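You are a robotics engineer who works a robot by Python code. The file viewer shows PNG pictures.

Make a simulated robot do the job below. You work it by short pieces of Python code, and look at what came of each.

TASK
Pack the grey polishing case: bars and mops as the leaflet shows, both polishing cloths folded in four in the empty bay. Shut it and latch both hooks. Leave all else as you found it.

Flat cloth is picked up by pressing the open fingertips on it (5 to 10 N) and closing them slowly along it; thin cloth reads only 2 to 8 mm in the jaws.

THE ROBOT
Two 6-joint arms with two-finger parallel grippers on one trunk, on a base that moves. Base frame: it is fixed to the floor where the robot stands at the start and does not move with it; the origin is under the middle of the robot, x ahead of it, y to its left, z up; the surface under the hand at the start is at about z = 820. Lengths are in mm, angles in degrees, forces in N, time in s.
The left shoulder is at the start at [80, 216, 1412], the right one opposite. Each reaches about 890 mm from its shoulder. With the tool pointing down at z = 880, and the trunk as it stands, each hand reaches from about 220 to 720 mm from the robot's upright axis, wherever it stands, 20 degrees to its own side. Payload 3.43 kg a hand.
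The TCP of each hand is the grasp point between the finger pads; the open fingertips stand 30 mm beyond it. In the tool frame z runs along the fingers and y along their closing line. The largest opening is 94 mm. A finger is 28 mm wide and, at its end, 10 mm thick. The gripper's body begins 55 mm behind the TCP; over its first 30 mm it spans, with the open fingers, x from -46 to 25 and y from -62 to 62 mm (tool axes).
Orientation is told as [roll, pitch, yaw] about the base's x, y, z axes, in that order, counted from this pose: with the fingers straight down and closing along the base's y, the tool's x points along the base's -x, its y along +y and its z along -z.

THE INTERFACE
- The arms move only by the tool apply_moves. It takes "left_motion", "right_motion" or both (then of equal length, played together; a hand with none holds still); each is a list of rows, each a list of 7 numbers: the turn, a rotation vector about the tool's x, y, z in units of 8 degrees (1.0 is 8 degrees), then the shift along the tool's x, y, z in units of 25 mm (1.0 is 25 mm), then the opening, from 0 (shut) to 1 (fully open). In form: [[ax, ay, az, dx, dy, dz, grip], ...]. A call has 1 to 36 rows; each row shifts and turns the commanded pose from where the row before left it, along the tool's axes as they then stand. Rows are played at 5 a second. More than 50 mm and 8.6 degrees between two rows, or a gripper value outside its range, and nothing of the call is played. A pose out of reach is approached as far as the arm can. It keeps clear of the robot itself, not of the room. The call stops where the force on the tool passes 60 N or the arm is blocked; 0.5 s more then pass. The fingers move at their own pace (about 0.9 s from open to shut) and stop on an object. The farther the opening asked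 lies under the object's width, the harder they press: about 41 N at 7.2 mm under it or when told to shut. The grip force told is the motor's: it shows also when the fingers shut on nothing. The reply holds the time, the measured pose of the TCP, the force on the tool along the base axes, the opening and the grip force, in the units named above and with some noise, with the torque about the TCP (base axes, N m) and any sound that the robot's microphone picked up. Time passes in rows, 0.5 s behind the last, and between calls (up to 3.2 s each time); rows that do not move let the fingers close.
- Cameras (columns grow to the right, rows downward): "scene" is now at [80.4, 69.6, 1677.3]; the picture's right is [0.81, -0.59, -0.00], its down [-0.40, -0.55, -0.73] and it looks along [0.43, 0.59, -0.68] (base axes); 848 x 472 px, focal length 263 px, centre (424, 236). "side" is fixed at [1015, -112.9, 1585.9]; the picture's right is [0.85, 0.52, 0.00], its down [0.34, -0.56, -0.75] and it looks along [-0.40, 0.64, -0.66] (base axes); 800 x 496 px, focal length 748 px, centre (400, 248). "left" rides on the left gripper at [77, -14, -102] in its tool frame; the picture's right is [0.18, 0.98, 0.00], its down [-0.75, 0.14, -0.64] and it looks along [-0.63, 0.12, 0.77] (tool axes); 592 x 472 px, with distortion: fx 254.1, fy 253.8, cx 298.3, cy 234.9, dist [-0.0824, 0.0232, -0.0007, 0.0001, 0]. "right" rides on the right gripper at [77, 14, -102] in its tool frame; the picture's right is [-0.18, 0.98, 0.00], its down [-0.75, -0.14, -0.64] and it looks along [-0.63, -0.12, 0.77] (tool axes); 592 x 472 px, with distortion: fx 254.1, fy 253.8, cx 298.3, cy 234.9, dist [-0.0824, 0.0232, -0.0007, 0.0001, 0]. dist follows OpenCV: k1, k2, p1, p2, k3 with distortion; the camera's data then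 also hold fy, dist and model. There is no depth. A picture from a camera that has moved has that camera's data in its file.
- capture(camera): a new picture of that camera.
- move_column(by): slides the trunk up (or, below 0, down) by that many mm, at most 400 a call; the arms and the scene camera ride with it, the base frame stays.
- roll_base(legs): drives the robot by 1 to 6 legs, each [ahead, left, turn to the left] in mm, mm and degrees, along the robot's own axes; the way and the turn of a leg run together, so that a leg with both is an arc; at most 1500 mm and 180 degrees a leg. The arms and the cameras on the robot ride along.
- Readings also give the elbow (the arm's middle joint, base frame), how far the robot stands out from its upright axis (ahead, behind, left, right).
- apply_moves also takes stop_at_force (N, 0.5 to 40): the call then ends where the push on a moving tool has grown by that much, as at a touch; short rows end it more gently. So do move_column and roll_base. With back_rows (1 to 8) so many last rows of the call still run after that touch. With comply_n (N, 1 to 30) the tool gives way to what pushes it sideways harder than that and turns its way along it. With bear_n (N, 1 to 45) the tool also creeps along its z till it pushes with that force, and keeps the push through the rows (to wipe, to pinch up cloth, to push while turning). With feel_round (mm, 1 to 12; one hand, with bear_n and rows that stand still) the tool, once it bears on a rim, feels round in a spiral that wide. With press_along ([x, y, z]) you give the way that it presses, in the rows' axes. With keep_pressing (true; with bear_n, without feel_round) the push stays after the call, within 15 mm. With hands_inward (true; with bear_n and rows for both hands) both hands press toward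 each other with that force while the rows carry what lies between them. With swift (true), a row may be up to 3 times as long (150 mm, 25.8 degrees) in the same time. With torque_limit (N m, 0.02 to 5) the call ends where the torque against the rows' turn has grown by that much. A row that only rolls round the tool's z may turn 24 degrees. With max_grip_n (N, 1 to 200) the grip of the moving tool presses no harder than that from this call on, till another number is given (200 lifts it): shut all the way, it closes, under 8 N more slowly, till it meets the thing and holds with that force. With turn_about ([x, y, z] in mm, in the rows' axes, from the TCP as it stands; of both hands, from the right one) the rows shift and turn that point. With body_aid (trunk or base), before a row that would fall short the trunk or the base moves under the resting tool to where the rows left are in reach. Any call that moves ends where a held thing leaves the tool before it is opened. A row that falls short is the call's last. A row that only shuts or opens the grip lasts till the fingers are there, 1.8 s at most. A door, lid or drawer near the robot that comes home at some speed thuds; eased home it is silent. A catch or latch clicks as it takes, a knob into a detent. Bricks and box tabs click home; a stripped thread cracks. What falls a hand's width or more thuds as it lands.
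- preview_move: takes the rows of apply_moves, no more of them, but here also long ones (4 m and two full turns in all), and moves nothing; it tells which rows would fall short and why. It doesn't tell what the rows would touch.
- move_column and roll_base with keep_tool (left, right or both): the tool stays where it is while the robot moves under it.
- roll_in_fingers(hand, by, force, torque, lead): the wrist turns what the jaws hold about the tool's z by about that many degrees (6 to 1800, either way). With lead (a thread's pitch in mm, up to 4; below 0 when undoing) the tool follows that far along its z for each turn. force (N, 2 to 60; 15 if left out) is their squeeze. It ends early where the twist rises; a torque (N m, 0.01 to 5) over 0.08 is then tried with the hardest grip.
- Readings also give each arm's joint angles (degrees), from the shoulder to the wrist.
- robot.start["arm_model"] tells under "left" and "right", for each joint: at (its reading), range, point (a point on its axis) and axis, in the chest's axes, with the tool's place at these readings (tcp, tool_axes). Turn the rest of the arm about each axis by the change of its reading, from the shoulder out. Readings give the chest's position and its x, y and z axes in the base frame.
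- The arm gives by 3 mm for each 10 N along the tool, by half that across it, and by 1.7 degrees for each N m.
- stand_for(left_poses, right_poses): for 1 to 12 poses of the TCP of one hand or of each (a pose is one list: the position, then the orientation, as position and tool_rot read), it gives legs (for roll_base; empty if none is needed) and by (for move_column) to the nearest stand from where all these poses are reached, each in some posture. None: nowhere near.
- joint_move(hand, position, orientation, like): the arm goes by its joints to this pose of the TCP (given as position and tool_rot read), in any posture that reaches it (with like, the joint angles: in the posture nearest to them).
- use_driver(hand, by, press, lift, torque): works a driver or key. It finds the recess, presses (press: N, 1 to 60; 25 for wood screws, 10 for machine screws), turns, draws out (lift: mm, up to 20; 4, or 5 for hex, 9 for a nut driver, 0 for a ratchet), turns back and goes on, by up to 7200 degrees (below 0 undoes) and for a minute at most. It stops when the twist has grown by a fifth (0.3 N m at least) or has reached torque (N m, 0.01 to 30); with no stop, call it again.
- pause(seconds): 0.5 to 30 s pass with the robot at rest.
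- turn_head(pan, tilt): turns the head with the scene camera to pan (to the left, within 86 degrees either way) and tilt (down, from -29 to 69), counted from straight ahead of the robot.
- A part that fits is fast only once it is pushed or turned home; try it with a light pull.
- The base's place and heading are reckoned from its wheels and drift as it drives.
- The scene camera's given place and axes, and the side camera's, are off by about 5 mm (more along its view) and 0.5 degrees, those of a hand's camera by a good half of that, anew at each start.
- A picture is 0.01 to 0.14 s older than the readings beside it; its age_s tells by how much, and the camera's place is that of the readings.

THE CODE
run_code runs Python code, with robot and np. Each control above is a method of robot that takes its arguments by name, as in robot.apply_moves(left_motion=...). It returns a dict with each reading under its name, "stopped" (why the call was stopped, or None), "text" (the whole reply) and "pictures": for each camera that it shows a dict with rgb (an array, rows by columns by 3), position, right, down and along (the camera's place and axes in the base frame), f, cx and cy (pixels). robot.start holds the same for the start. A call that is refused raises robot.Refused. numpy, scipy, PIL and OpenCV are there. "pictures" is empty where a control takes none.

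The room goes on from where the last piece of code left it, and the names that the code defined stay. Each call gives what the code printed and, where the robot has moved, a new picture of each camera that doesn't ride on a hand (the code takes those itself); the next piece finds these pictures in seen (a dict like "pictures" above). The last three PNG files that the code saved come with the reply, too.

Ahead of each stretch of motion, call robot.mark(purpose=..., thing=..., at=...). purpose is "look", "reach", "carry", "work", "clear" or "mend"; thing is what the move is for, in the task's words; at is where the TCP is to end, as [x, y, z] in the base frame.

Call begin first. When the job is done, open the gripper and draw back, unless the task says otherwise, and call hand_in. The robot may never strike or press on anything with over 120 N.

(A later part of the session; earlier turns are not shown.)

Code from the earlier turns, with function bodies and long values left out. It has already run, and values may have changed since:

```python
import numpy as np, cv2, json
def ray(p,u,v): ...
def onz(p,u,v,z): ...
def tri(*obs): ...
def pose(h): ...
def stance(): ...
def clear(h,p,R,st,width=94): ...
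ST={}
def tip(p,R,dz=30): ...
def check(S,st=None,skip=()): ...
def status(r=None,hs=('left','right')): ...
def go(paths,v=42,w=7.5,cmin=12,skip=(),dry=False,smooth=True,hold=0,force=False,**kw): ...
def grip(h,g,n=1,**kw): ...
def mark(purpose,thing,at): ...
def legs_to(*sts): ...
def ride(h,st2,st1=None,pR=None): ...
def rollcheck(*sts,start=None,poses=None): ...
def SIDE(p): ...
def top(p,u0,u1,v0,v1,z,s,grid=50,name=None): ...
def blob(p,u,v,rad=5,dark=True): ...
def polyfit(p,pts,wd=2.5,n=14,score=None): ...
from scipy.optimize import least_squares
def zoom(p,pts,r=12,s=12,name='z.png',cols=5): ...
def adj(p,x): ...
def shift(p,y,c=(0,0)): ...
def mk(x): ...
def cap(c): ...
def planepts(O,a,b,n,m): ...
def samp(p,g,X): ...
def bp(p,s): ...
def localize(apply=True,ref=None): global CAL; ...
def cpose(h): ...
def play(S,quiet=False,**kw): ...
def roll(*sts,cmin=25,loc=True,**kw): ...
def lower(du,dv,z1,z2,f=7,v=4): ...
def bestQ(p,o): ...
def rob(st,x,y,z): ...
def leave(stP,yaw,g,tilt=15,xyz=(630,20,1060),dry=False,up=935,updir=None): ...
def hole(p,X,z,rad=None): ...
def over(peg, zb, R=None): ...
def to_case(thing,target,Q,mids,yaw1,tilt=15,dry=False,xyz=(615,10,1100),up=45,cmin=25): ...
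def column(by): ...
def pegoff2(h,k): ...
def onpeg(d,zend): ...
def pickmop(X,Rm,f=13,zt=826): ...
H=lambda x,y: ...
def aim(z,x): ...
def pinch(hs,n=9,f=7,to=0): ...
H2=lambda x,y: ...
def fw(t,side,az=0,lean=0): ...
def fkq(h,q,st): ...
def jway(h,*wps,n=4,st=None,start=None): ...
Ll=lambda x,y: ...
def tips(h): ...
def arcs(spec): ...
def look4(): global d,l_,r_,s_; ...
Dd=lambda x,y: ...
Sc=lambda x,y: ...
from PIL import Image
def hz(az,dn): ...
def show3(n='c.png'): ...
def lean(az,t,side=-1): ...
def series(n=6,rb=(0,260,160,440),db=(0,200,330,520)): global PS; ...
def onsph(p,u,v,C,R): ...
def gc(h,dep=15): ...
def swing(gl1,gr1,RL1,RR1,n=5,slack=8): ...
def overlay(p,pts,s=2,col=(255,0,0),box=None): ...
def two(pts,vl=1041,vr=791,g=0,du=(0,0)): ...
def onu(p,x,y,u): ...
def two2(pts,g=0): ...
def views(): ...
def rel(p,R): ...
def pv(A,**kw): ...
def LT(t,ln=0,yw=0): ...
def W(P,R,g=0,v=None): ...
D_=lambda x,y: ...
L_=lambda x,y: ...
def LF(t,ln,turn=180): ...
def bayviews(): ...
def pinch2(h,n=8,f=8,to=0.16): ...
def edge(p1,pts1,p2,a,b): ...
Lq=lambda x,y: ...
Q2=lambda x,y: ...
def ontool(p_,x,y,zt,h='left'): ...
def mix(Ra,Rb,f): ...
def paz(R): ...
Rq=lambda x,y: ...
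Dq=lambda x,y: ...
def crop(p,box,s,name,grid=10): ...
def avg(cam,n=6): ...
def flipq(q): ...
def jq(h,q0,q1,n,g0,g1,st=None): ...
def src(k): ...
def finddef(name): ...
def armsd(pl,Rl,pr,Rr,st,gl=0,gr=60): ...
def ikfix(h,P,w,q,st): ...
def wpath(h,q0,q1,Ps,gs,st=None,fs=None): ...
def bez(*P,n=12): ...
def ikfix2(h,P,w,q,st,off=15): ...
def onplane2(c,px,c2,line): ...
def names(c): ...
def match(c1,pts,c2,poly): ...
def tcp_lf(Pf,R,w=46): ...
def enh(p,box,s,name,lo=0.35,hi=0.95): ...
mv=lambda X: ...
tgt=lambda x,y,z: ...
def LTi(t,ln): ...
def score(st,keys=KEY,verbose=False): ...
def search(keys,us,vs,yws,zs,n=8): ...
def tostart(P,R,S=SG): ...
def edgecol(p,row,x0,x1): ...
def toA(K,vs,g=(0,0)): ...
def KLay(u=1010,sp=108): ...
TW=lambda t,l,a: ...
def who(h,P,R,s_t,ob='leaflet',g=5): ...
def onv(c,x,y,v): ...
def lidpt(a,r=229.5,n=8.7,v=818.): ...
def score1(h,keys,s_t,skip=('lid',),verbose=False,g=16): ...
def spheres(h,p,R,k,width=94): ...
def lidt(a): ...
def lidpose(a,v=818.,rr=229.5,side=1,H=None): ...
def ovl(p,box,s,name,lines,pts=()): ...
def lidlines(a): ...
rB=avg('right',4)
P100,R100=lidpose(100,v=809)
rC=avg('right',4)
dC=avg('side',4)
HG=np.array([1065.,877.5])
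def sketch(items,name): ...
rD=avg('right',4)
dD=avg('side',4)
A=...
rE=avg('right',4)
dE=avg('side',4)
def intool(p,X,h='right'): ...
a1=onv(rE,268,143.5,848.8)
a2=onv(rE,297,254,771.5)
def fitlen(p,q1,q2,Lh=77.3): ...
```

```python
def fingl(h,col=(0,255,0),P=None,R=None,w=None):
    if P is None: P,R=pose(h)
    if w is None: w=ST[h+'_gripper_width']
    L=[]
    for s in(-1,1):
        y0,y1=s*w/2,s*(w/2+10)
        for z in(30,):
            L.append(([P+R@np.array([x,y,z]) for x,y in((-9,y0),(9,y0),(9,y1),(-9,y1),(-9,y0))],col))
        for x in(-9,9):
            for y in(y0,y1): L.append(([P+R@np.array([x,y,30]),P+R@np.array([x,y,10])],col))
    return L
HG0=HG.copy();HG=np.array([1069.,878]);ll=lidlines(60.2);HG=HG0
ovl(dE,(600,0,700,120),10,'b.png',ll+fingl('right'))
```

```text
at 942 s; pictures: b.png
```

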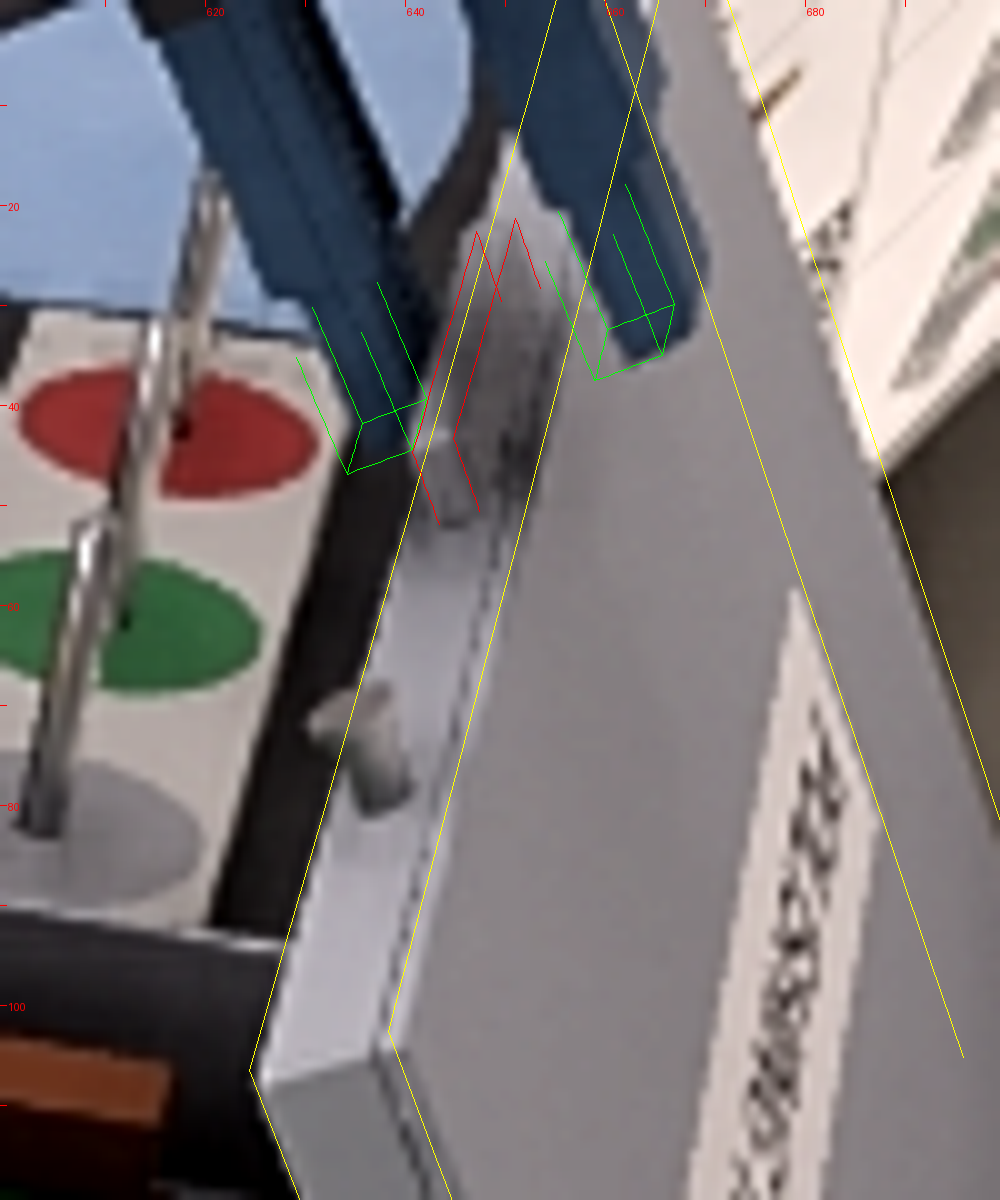

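```python
HG=np.array([1066.,877.5])
A={'right':[W(*lidpose(a,v=809),0.28,v_) for a,v_ in((56,14),(50,20),(43,22),(36,22),(29,22),(22,20),(16,15),(12,10))]}
S=go(A,v=20,skip=('lid','cfront','cdiv','cright'),dry=True)
print(pv(A,v=20))
k1=clear('right',*S['right'][-1][:2],stance(),27) ; k2=clear('left',*pose('left'),stance(),0)
D_=np.linalg.norm(k1['P'][:,None,:3]-k2['P'][None,:,:3],axis=2)-k1['P'][:,None,3]-k2['P'][None,:,3];print('arms',D_.min(),k1['c'])
```

```text
check {'right': {'rows': 14, 'clear': (57, 'leaflet', 7), 'D': 439, 'bad': []}}
every row is in reach
arms 89.65813127385235 {'leaflet': 57.260455015649924, 'leafsup': 134.0, 'wall': 306.2550784151957, 'lid': 218.31685900876568, 'leaflet2': 294.86042434271457, 'table': 95.92305995781919, 'cfront': 40.13746209410491, 'cdiv': 40.5035049206544, 'cright': 178.5809078755865}
at 942 s; pictures: scene, side
```

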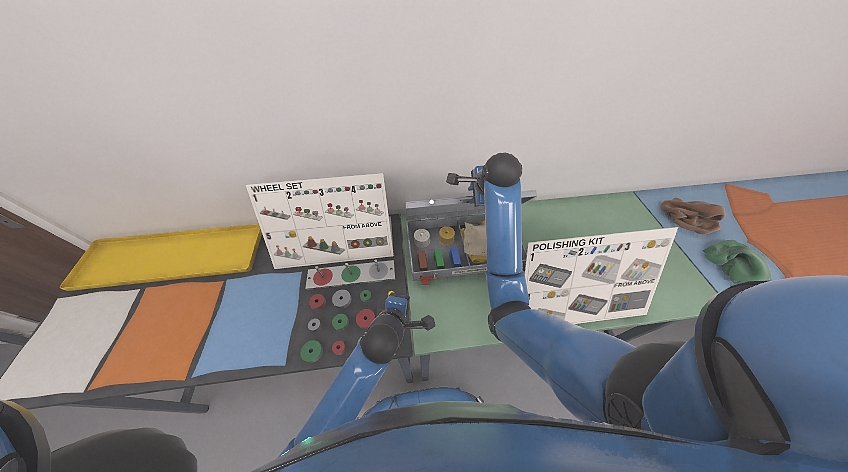

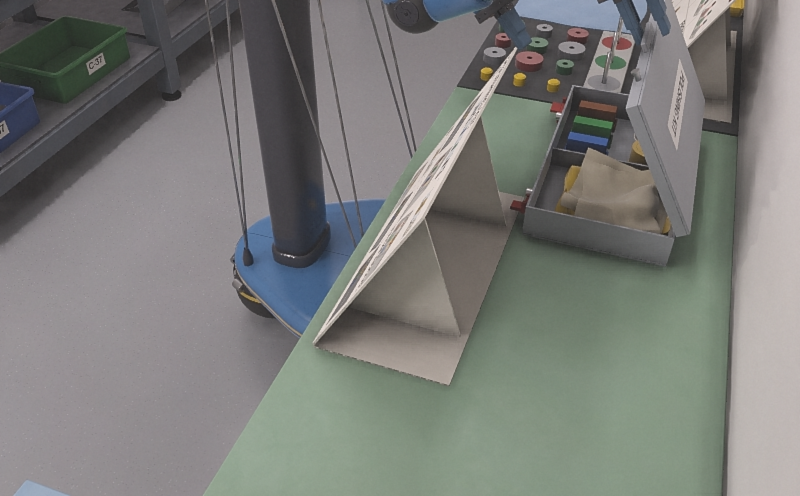

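```python
r=go(A,v=20,skip=('lid','cfront','cdiv','cright'))
rF=avg('right',4);dF=avg('side',4);lF=avg('left',4)
print(tips('right'))
ovl(rF,(100,0,440,330),4,'a.png',[])
HG0=HG.copy();HG=np.array([1069.,878]);ll=lidlines(12);HG=HG0
ovl(dF,(480,40,720,280),5,'b.png',ll+fingl('right'))
ovl(lF,(100,0,400,200),5,'c.png',[])
```

```text
right [821.1 809.7 952.5] [ 63.7  -0.1 -89.8] w 27.6 g 0.8 F [ 2.5 -1.  -1. ]
t 945.3 stopped None stance [ 324.7 1023.6    1.6 1399.1]
  > right joints allow a turn about the tool's z of: [80.0, -260.0]
  > stops so far: 1
[847.9 809.  939.8]
at 945 s; pictures: scene, side, a.png, b.png, c.png
```

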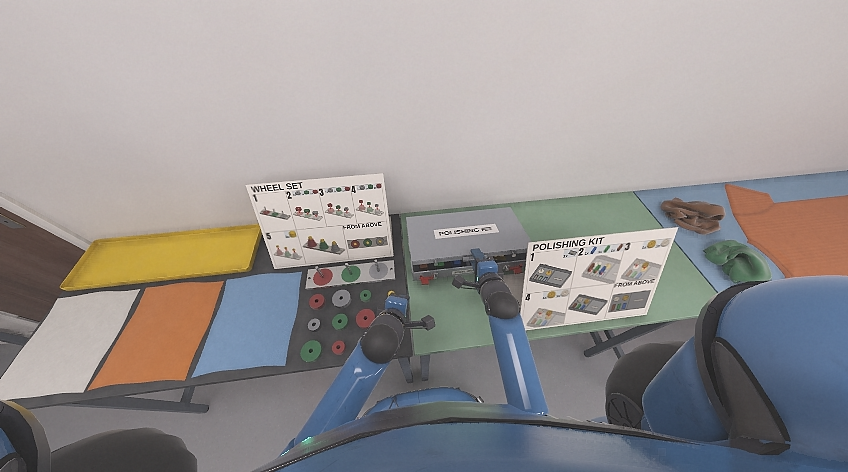

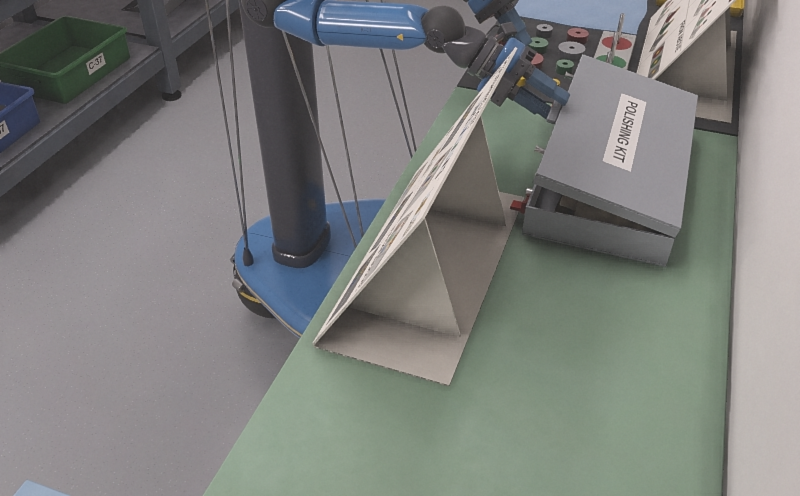

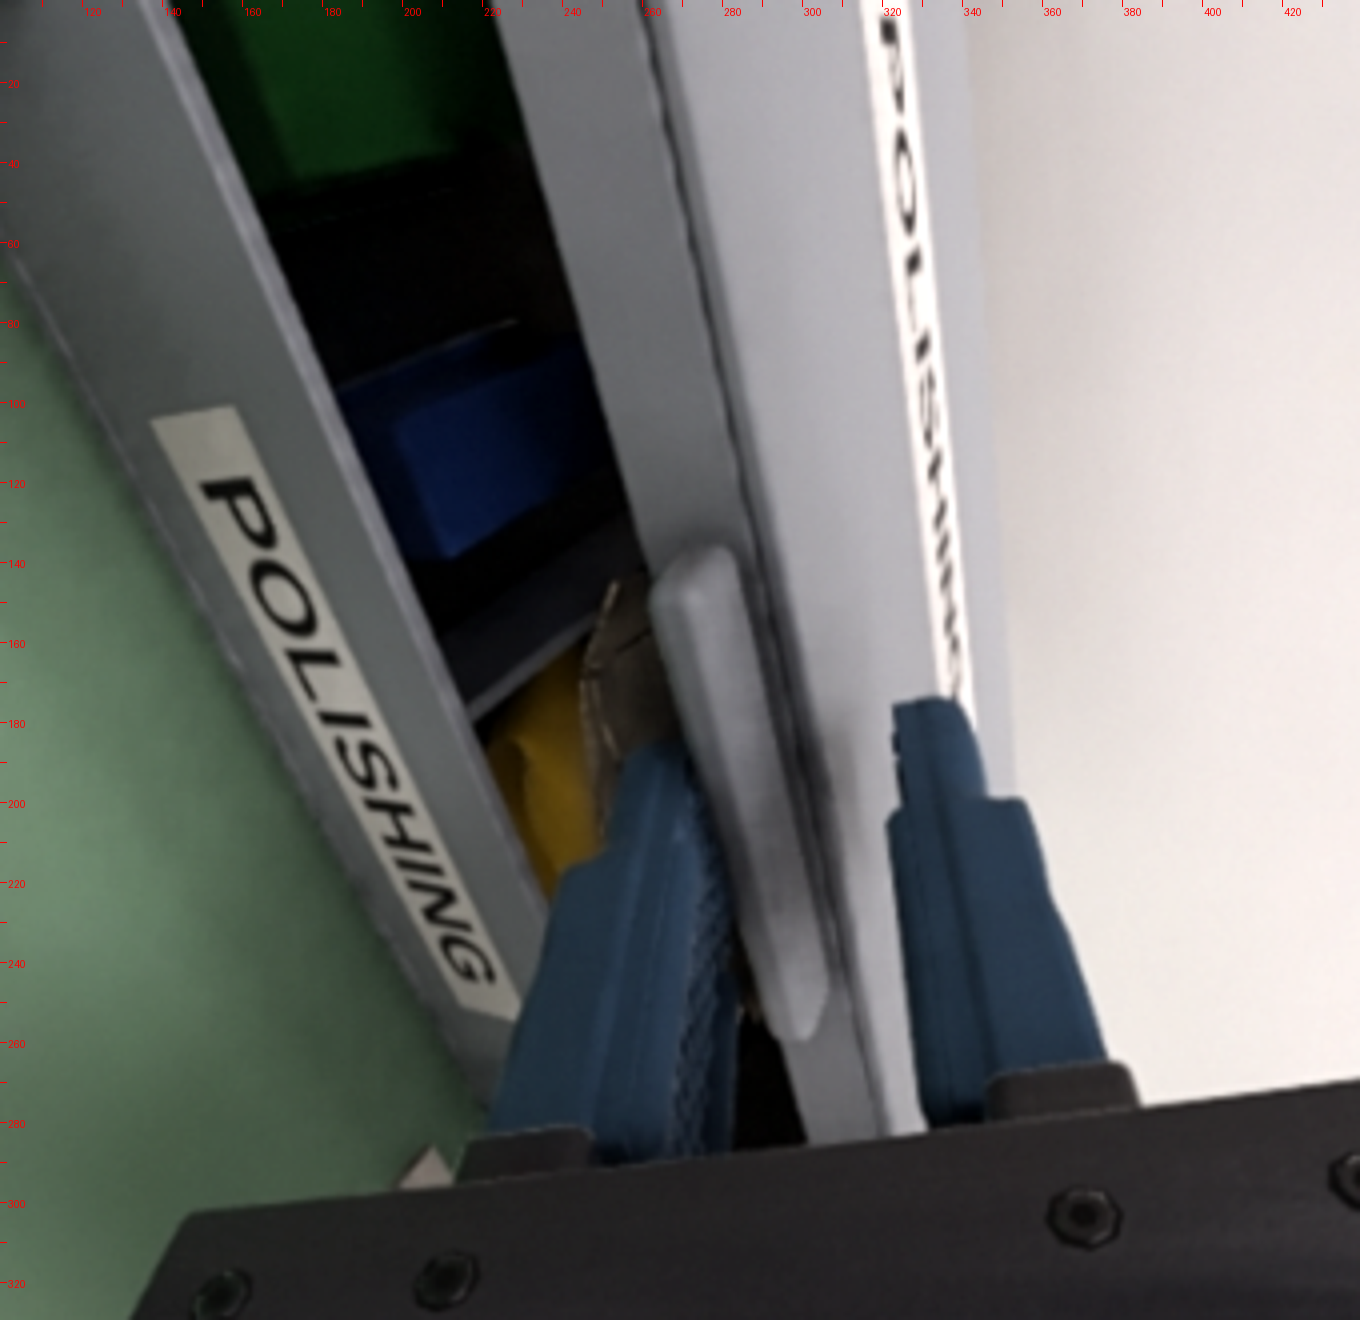

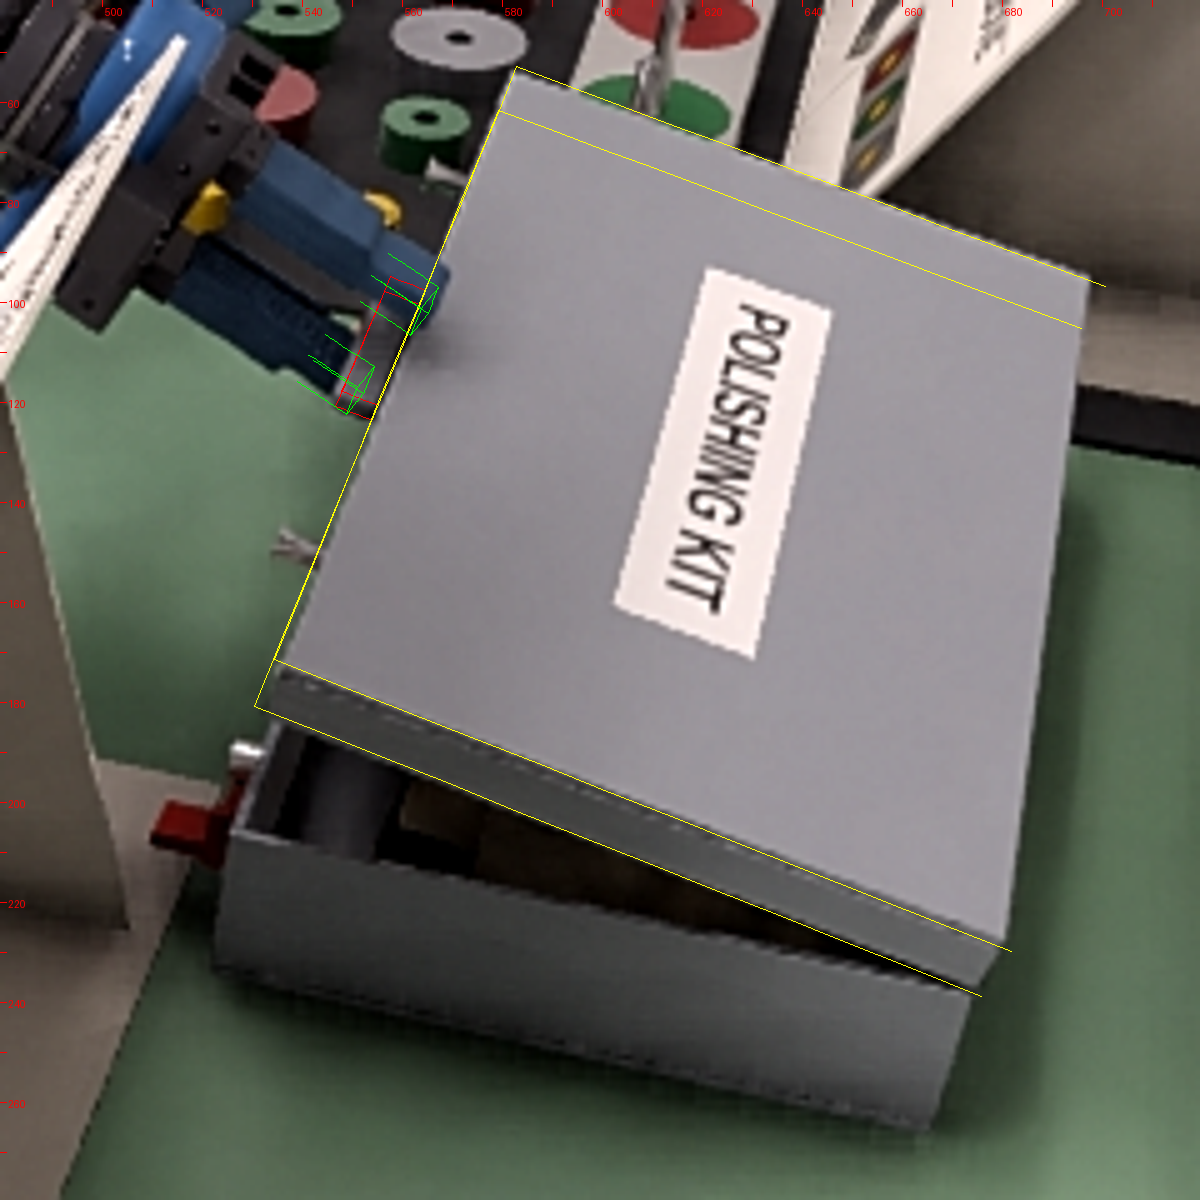

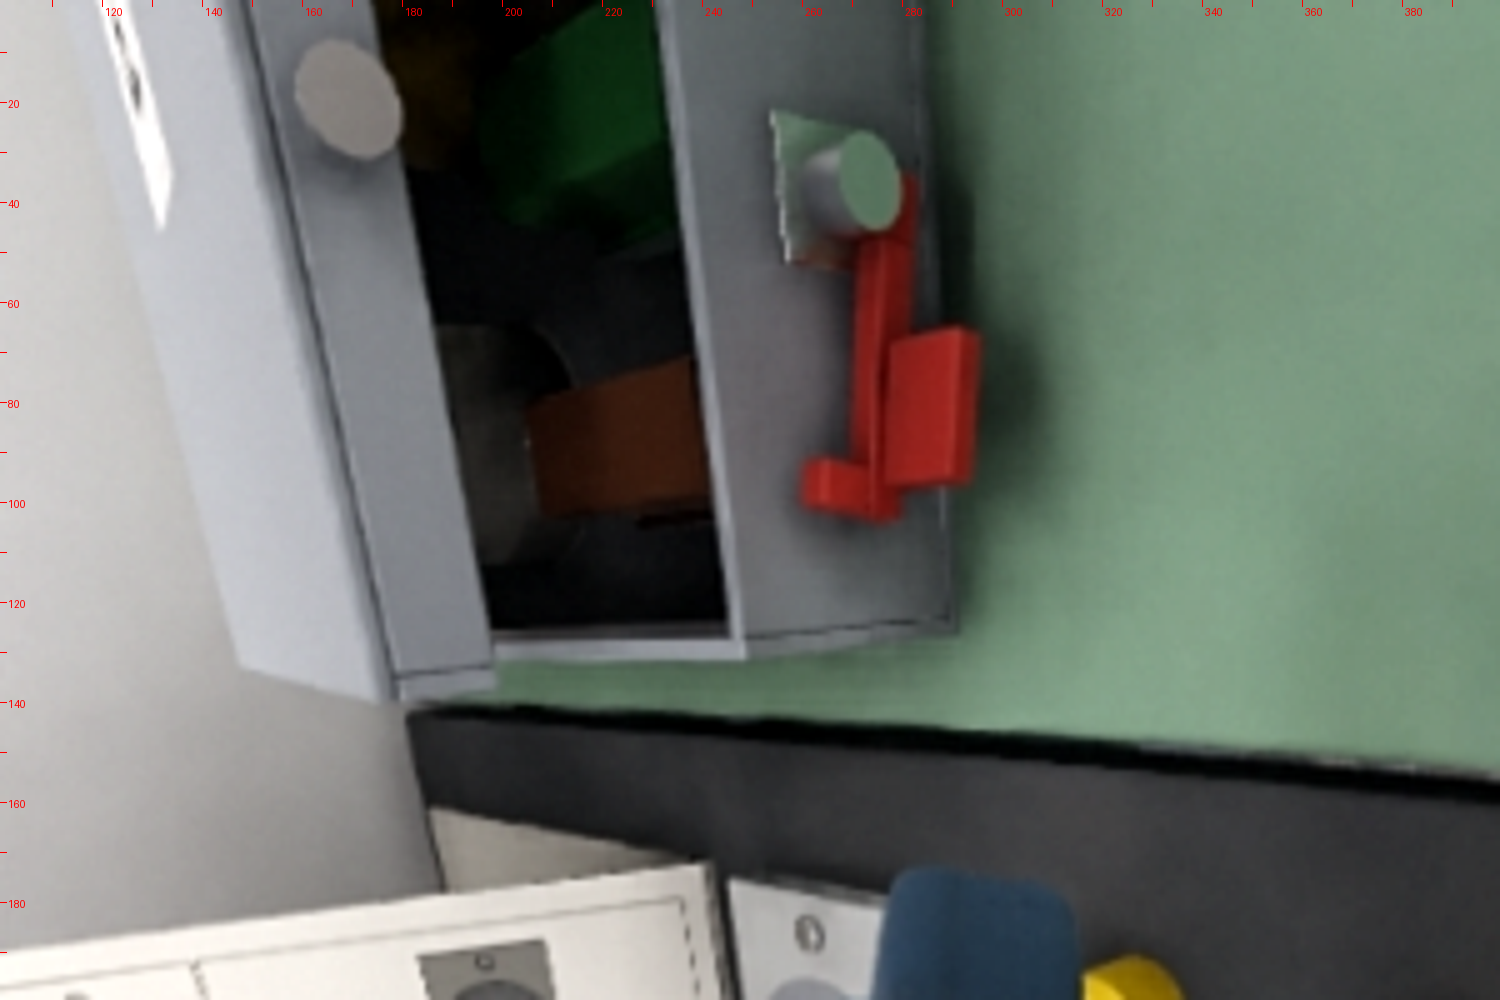

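```python
Pe,Re=lidpose(0,v=809)
A={'right':[W(*lidpose(a,v=809),0.28,v_) for a,v_ in((9,8),(5,7),(2,5),(0,4))]+[W(Pe+[-0.5,0,-3.5],Re,0.28,3.5)]}
r=go(A,v=8,skip=('lid','cfront','cdiv','cright'),hold=1)
print(r['text'])
rG=avg('right',4);dG=avg('side',4);lG=avg('left',4)
print(tips('right'))
ovl(rG,(100,0,440,330),4,'a.png',[])
HG0=HG.copy();HG=np.array([1069.,878]);ll=lidlines(0);HG=HG0
ovl(dG,(480,40,720,280),5,'b.png',fingl('right'))
ovl(lG,(100,0,400,200),5,'c.png',[])
```

```text
right [813.4 809.7 898.8] [ 67.8  -0.2 -89.8] w 27.4 g 0.1 F [ 1.9 -1.8  0.2]
t 947.9 stopped None stance [ 324.7 1023.7    1.6 1399.1]
  > right joints allow a turn about the tool's z of: [80.0, -260.0]
  > heard: thud
  > stops so far: 1
clock: 947.9
left_position: [463.7, 1190.0, 946.3]
left_tool_rot: [-45.3, 0.2, 87.8]
left_wrist_force: [0.3, -0.6, 2.1]
left_ft_torque: [-0.2, 0.61, -0.03]
left_gripper_width: 0.0
left_grasp_force: 31.3
left_joint angles: [-41.7, -19.0, 0.0, 123.9, -17.3, -62.8, 114.2]
left_elbow: [30.0, 1326.0, 1044.0]
right_position: [621.6, 989.4, 898.8]
right_tool_rot: [67.8, -0.2, -74.0]
right_wrist_force: [2.3, -1.2, 0.2]
right_ft_torque: [0.33, 0.05, -0.04]
right_gripper_width: 27.4
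right_grasp_force: 0.1
right_joint angles: [1.9, -21.5, 0.0, 105.2, 1.6, -15.9, 88.1]
right_elbow: [139.0, 854.0, 1049.0]
right joints allow a turn about the tool's z of: [80.0, -260.0]
trunk travel left (down, up): [-731.0, 109.0]
robot x, y, heading: [97.6, 1064.0, 17.5]
stands out: [520.0, 370.0, 360.0, 310.0]
chest position: [93.2, 1062.6, 1399.1]
chest axes: [[0.9543, 0.2988, -0.0001], [-0.2988, 0.9543, 0.0], [0.0001, 0.0, 1.0]]
head pan, tilt: [-7.9, 54.0]
heard: thud
stops so far: 1
[840.9 809.  887.5]
at 948 s; pictures: scene, side, a.png, b.png, c.png
```

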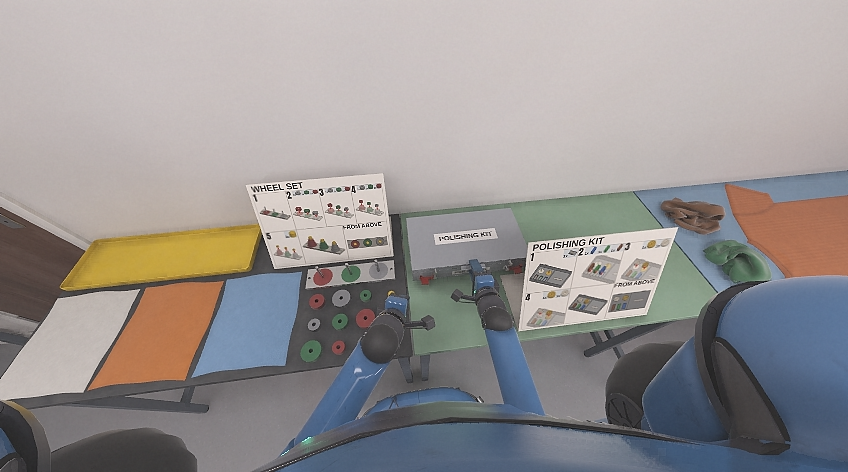

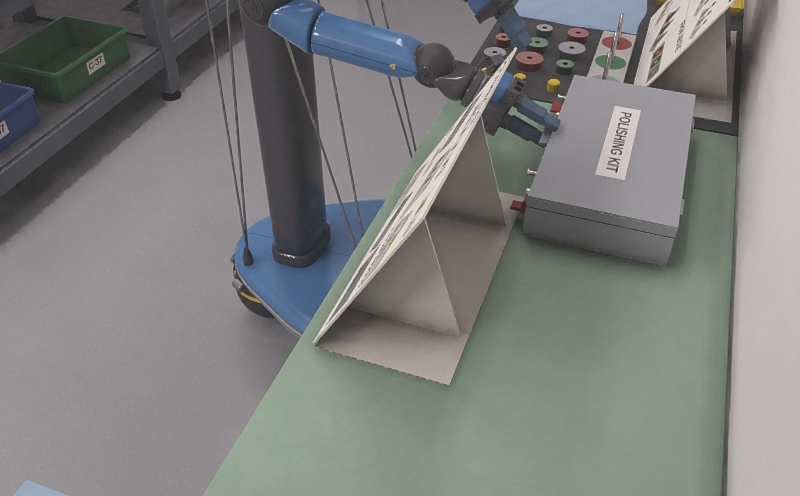

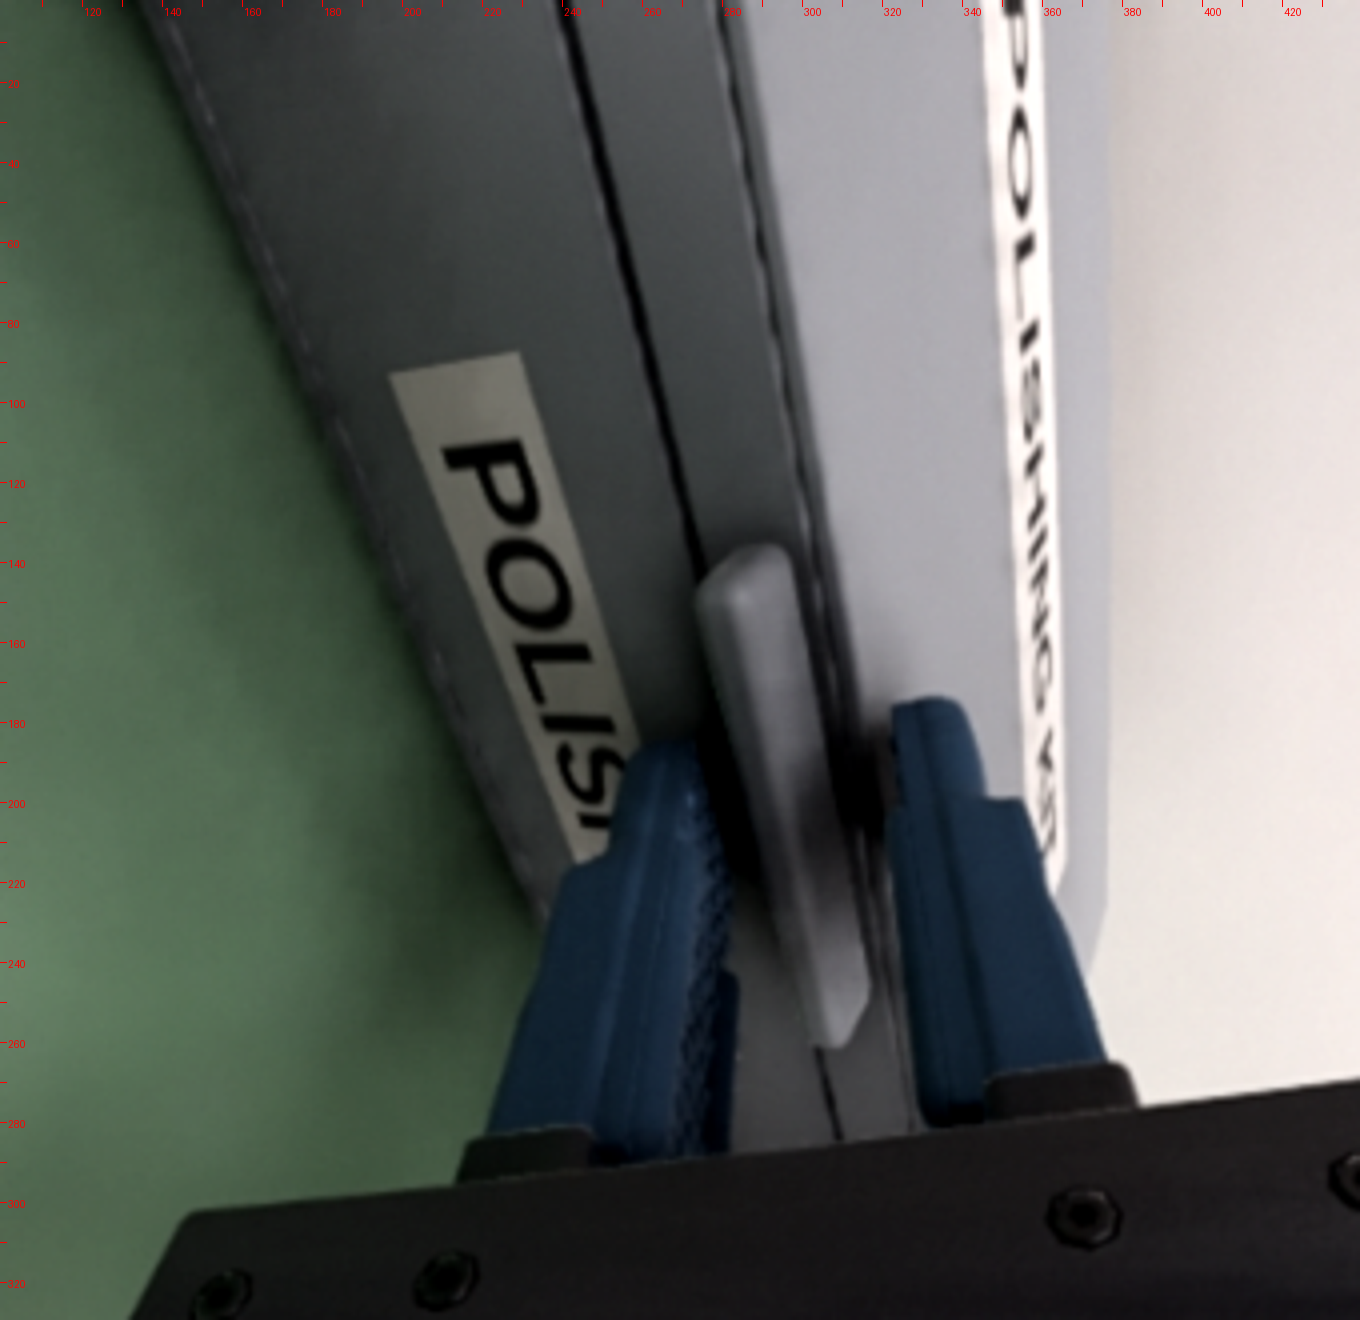

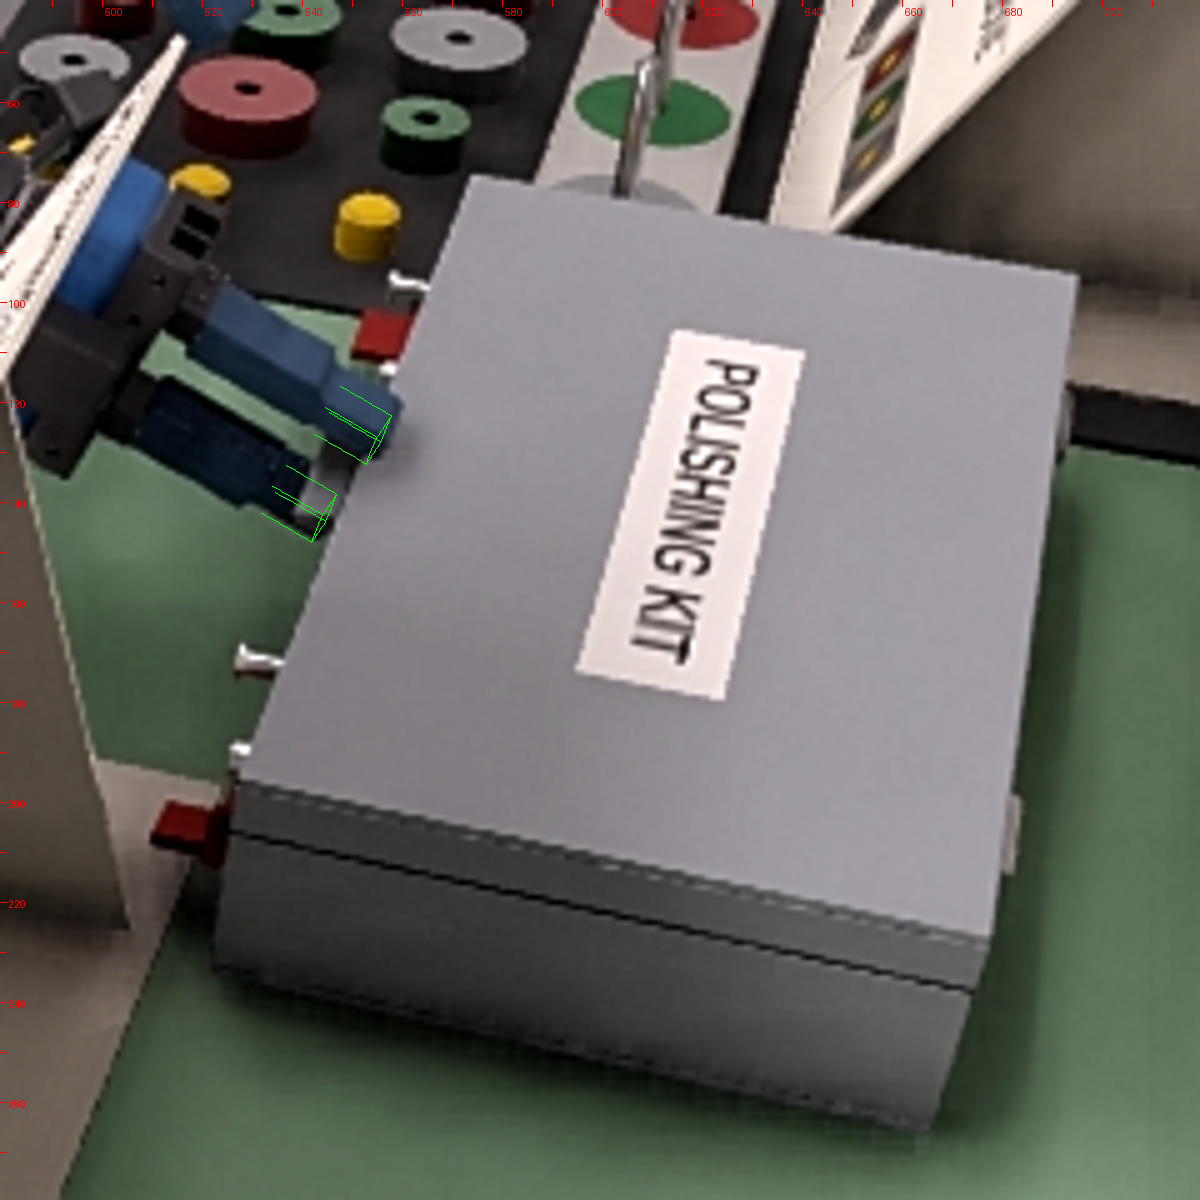

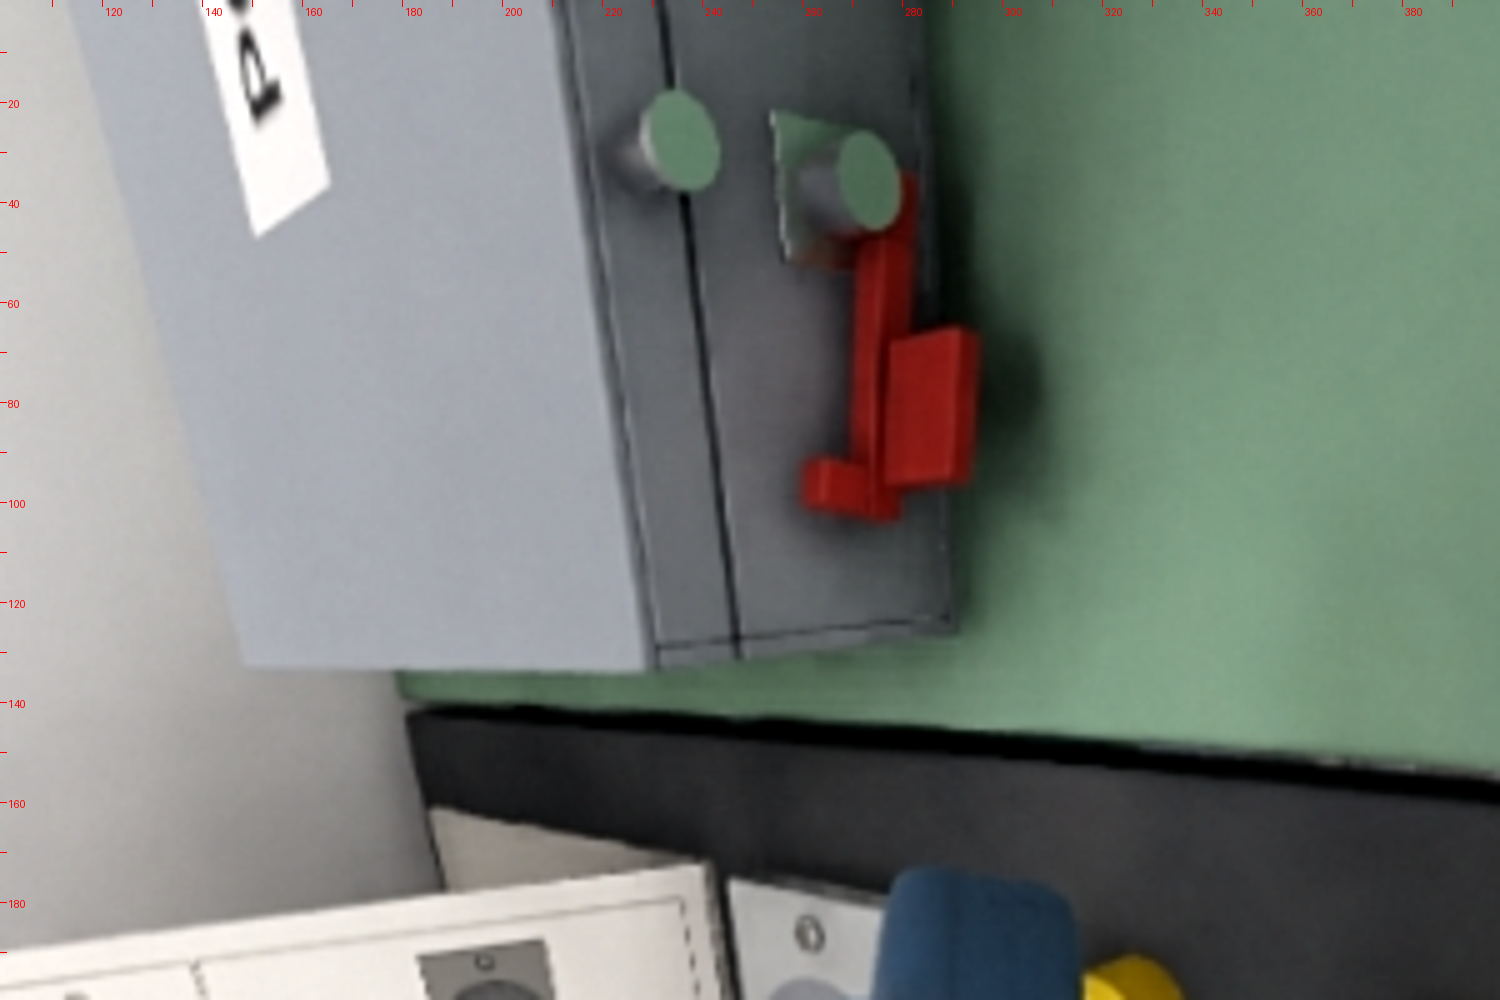

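```python
ovl(lG,(210,0,310,140),9,'a.png',[])
i1=ovl(dG,(540,85,580,125),20,None,[]);i2=ovl(dG,(500,160,545,220),16,None,[])
im=Image.new('RGB',(i1.width+i2.width,max(i1.height,i2.height)));im.paste(i1,(0,0));im.paste(i2,(i1.width,0));im.save('b.png')
i1=ovl(dC,(540,85,580,125),20,None,[]);i2=ovl(dC,(500,160,545,220),16,None,[])
im=Image.new('RGB',(i1.width+i2.width,max(i1.height,i2.height)));im.paste(i1,(0,0));im.paste(i2,(i1.width,0));im.save('c.png')
print(onz(lG,291.3,126,820),onz(lG,284.5,0,820),onz(lG,247.5,131.2,877.5),onz(lG,229.3,133.7,896.5),onz(lG,148.3,133,896.5),onz(lG,231.5,0,877.5))
print(onz(dG,573.7,74.5,896.5),onz(dG,694.7,94.5,896.5),onz(dG,677.3,227.2,896.5),onz(dG,527,194.3,896.5))
print(lG['position'],rG['position'])
```

```text
[ 849.3 1010.3  820. ] [851.1 897.5 820. ] [ 850.7 1010.7  877.5] [ 852.8 1011.2  896.5] [1096.3 1016.   896.5] [853.7 907.8 877.5]
[ 841.4 1020.   896.5] [1062.1 1023.4  896.5] [1066.4  621.3  896.5] [844.9 621.5 896.5]
[ 633.7  991.9 1028.2] [726.  887.2 951.5]
at 948 s; pictures: a.png, b.png, c.png
```

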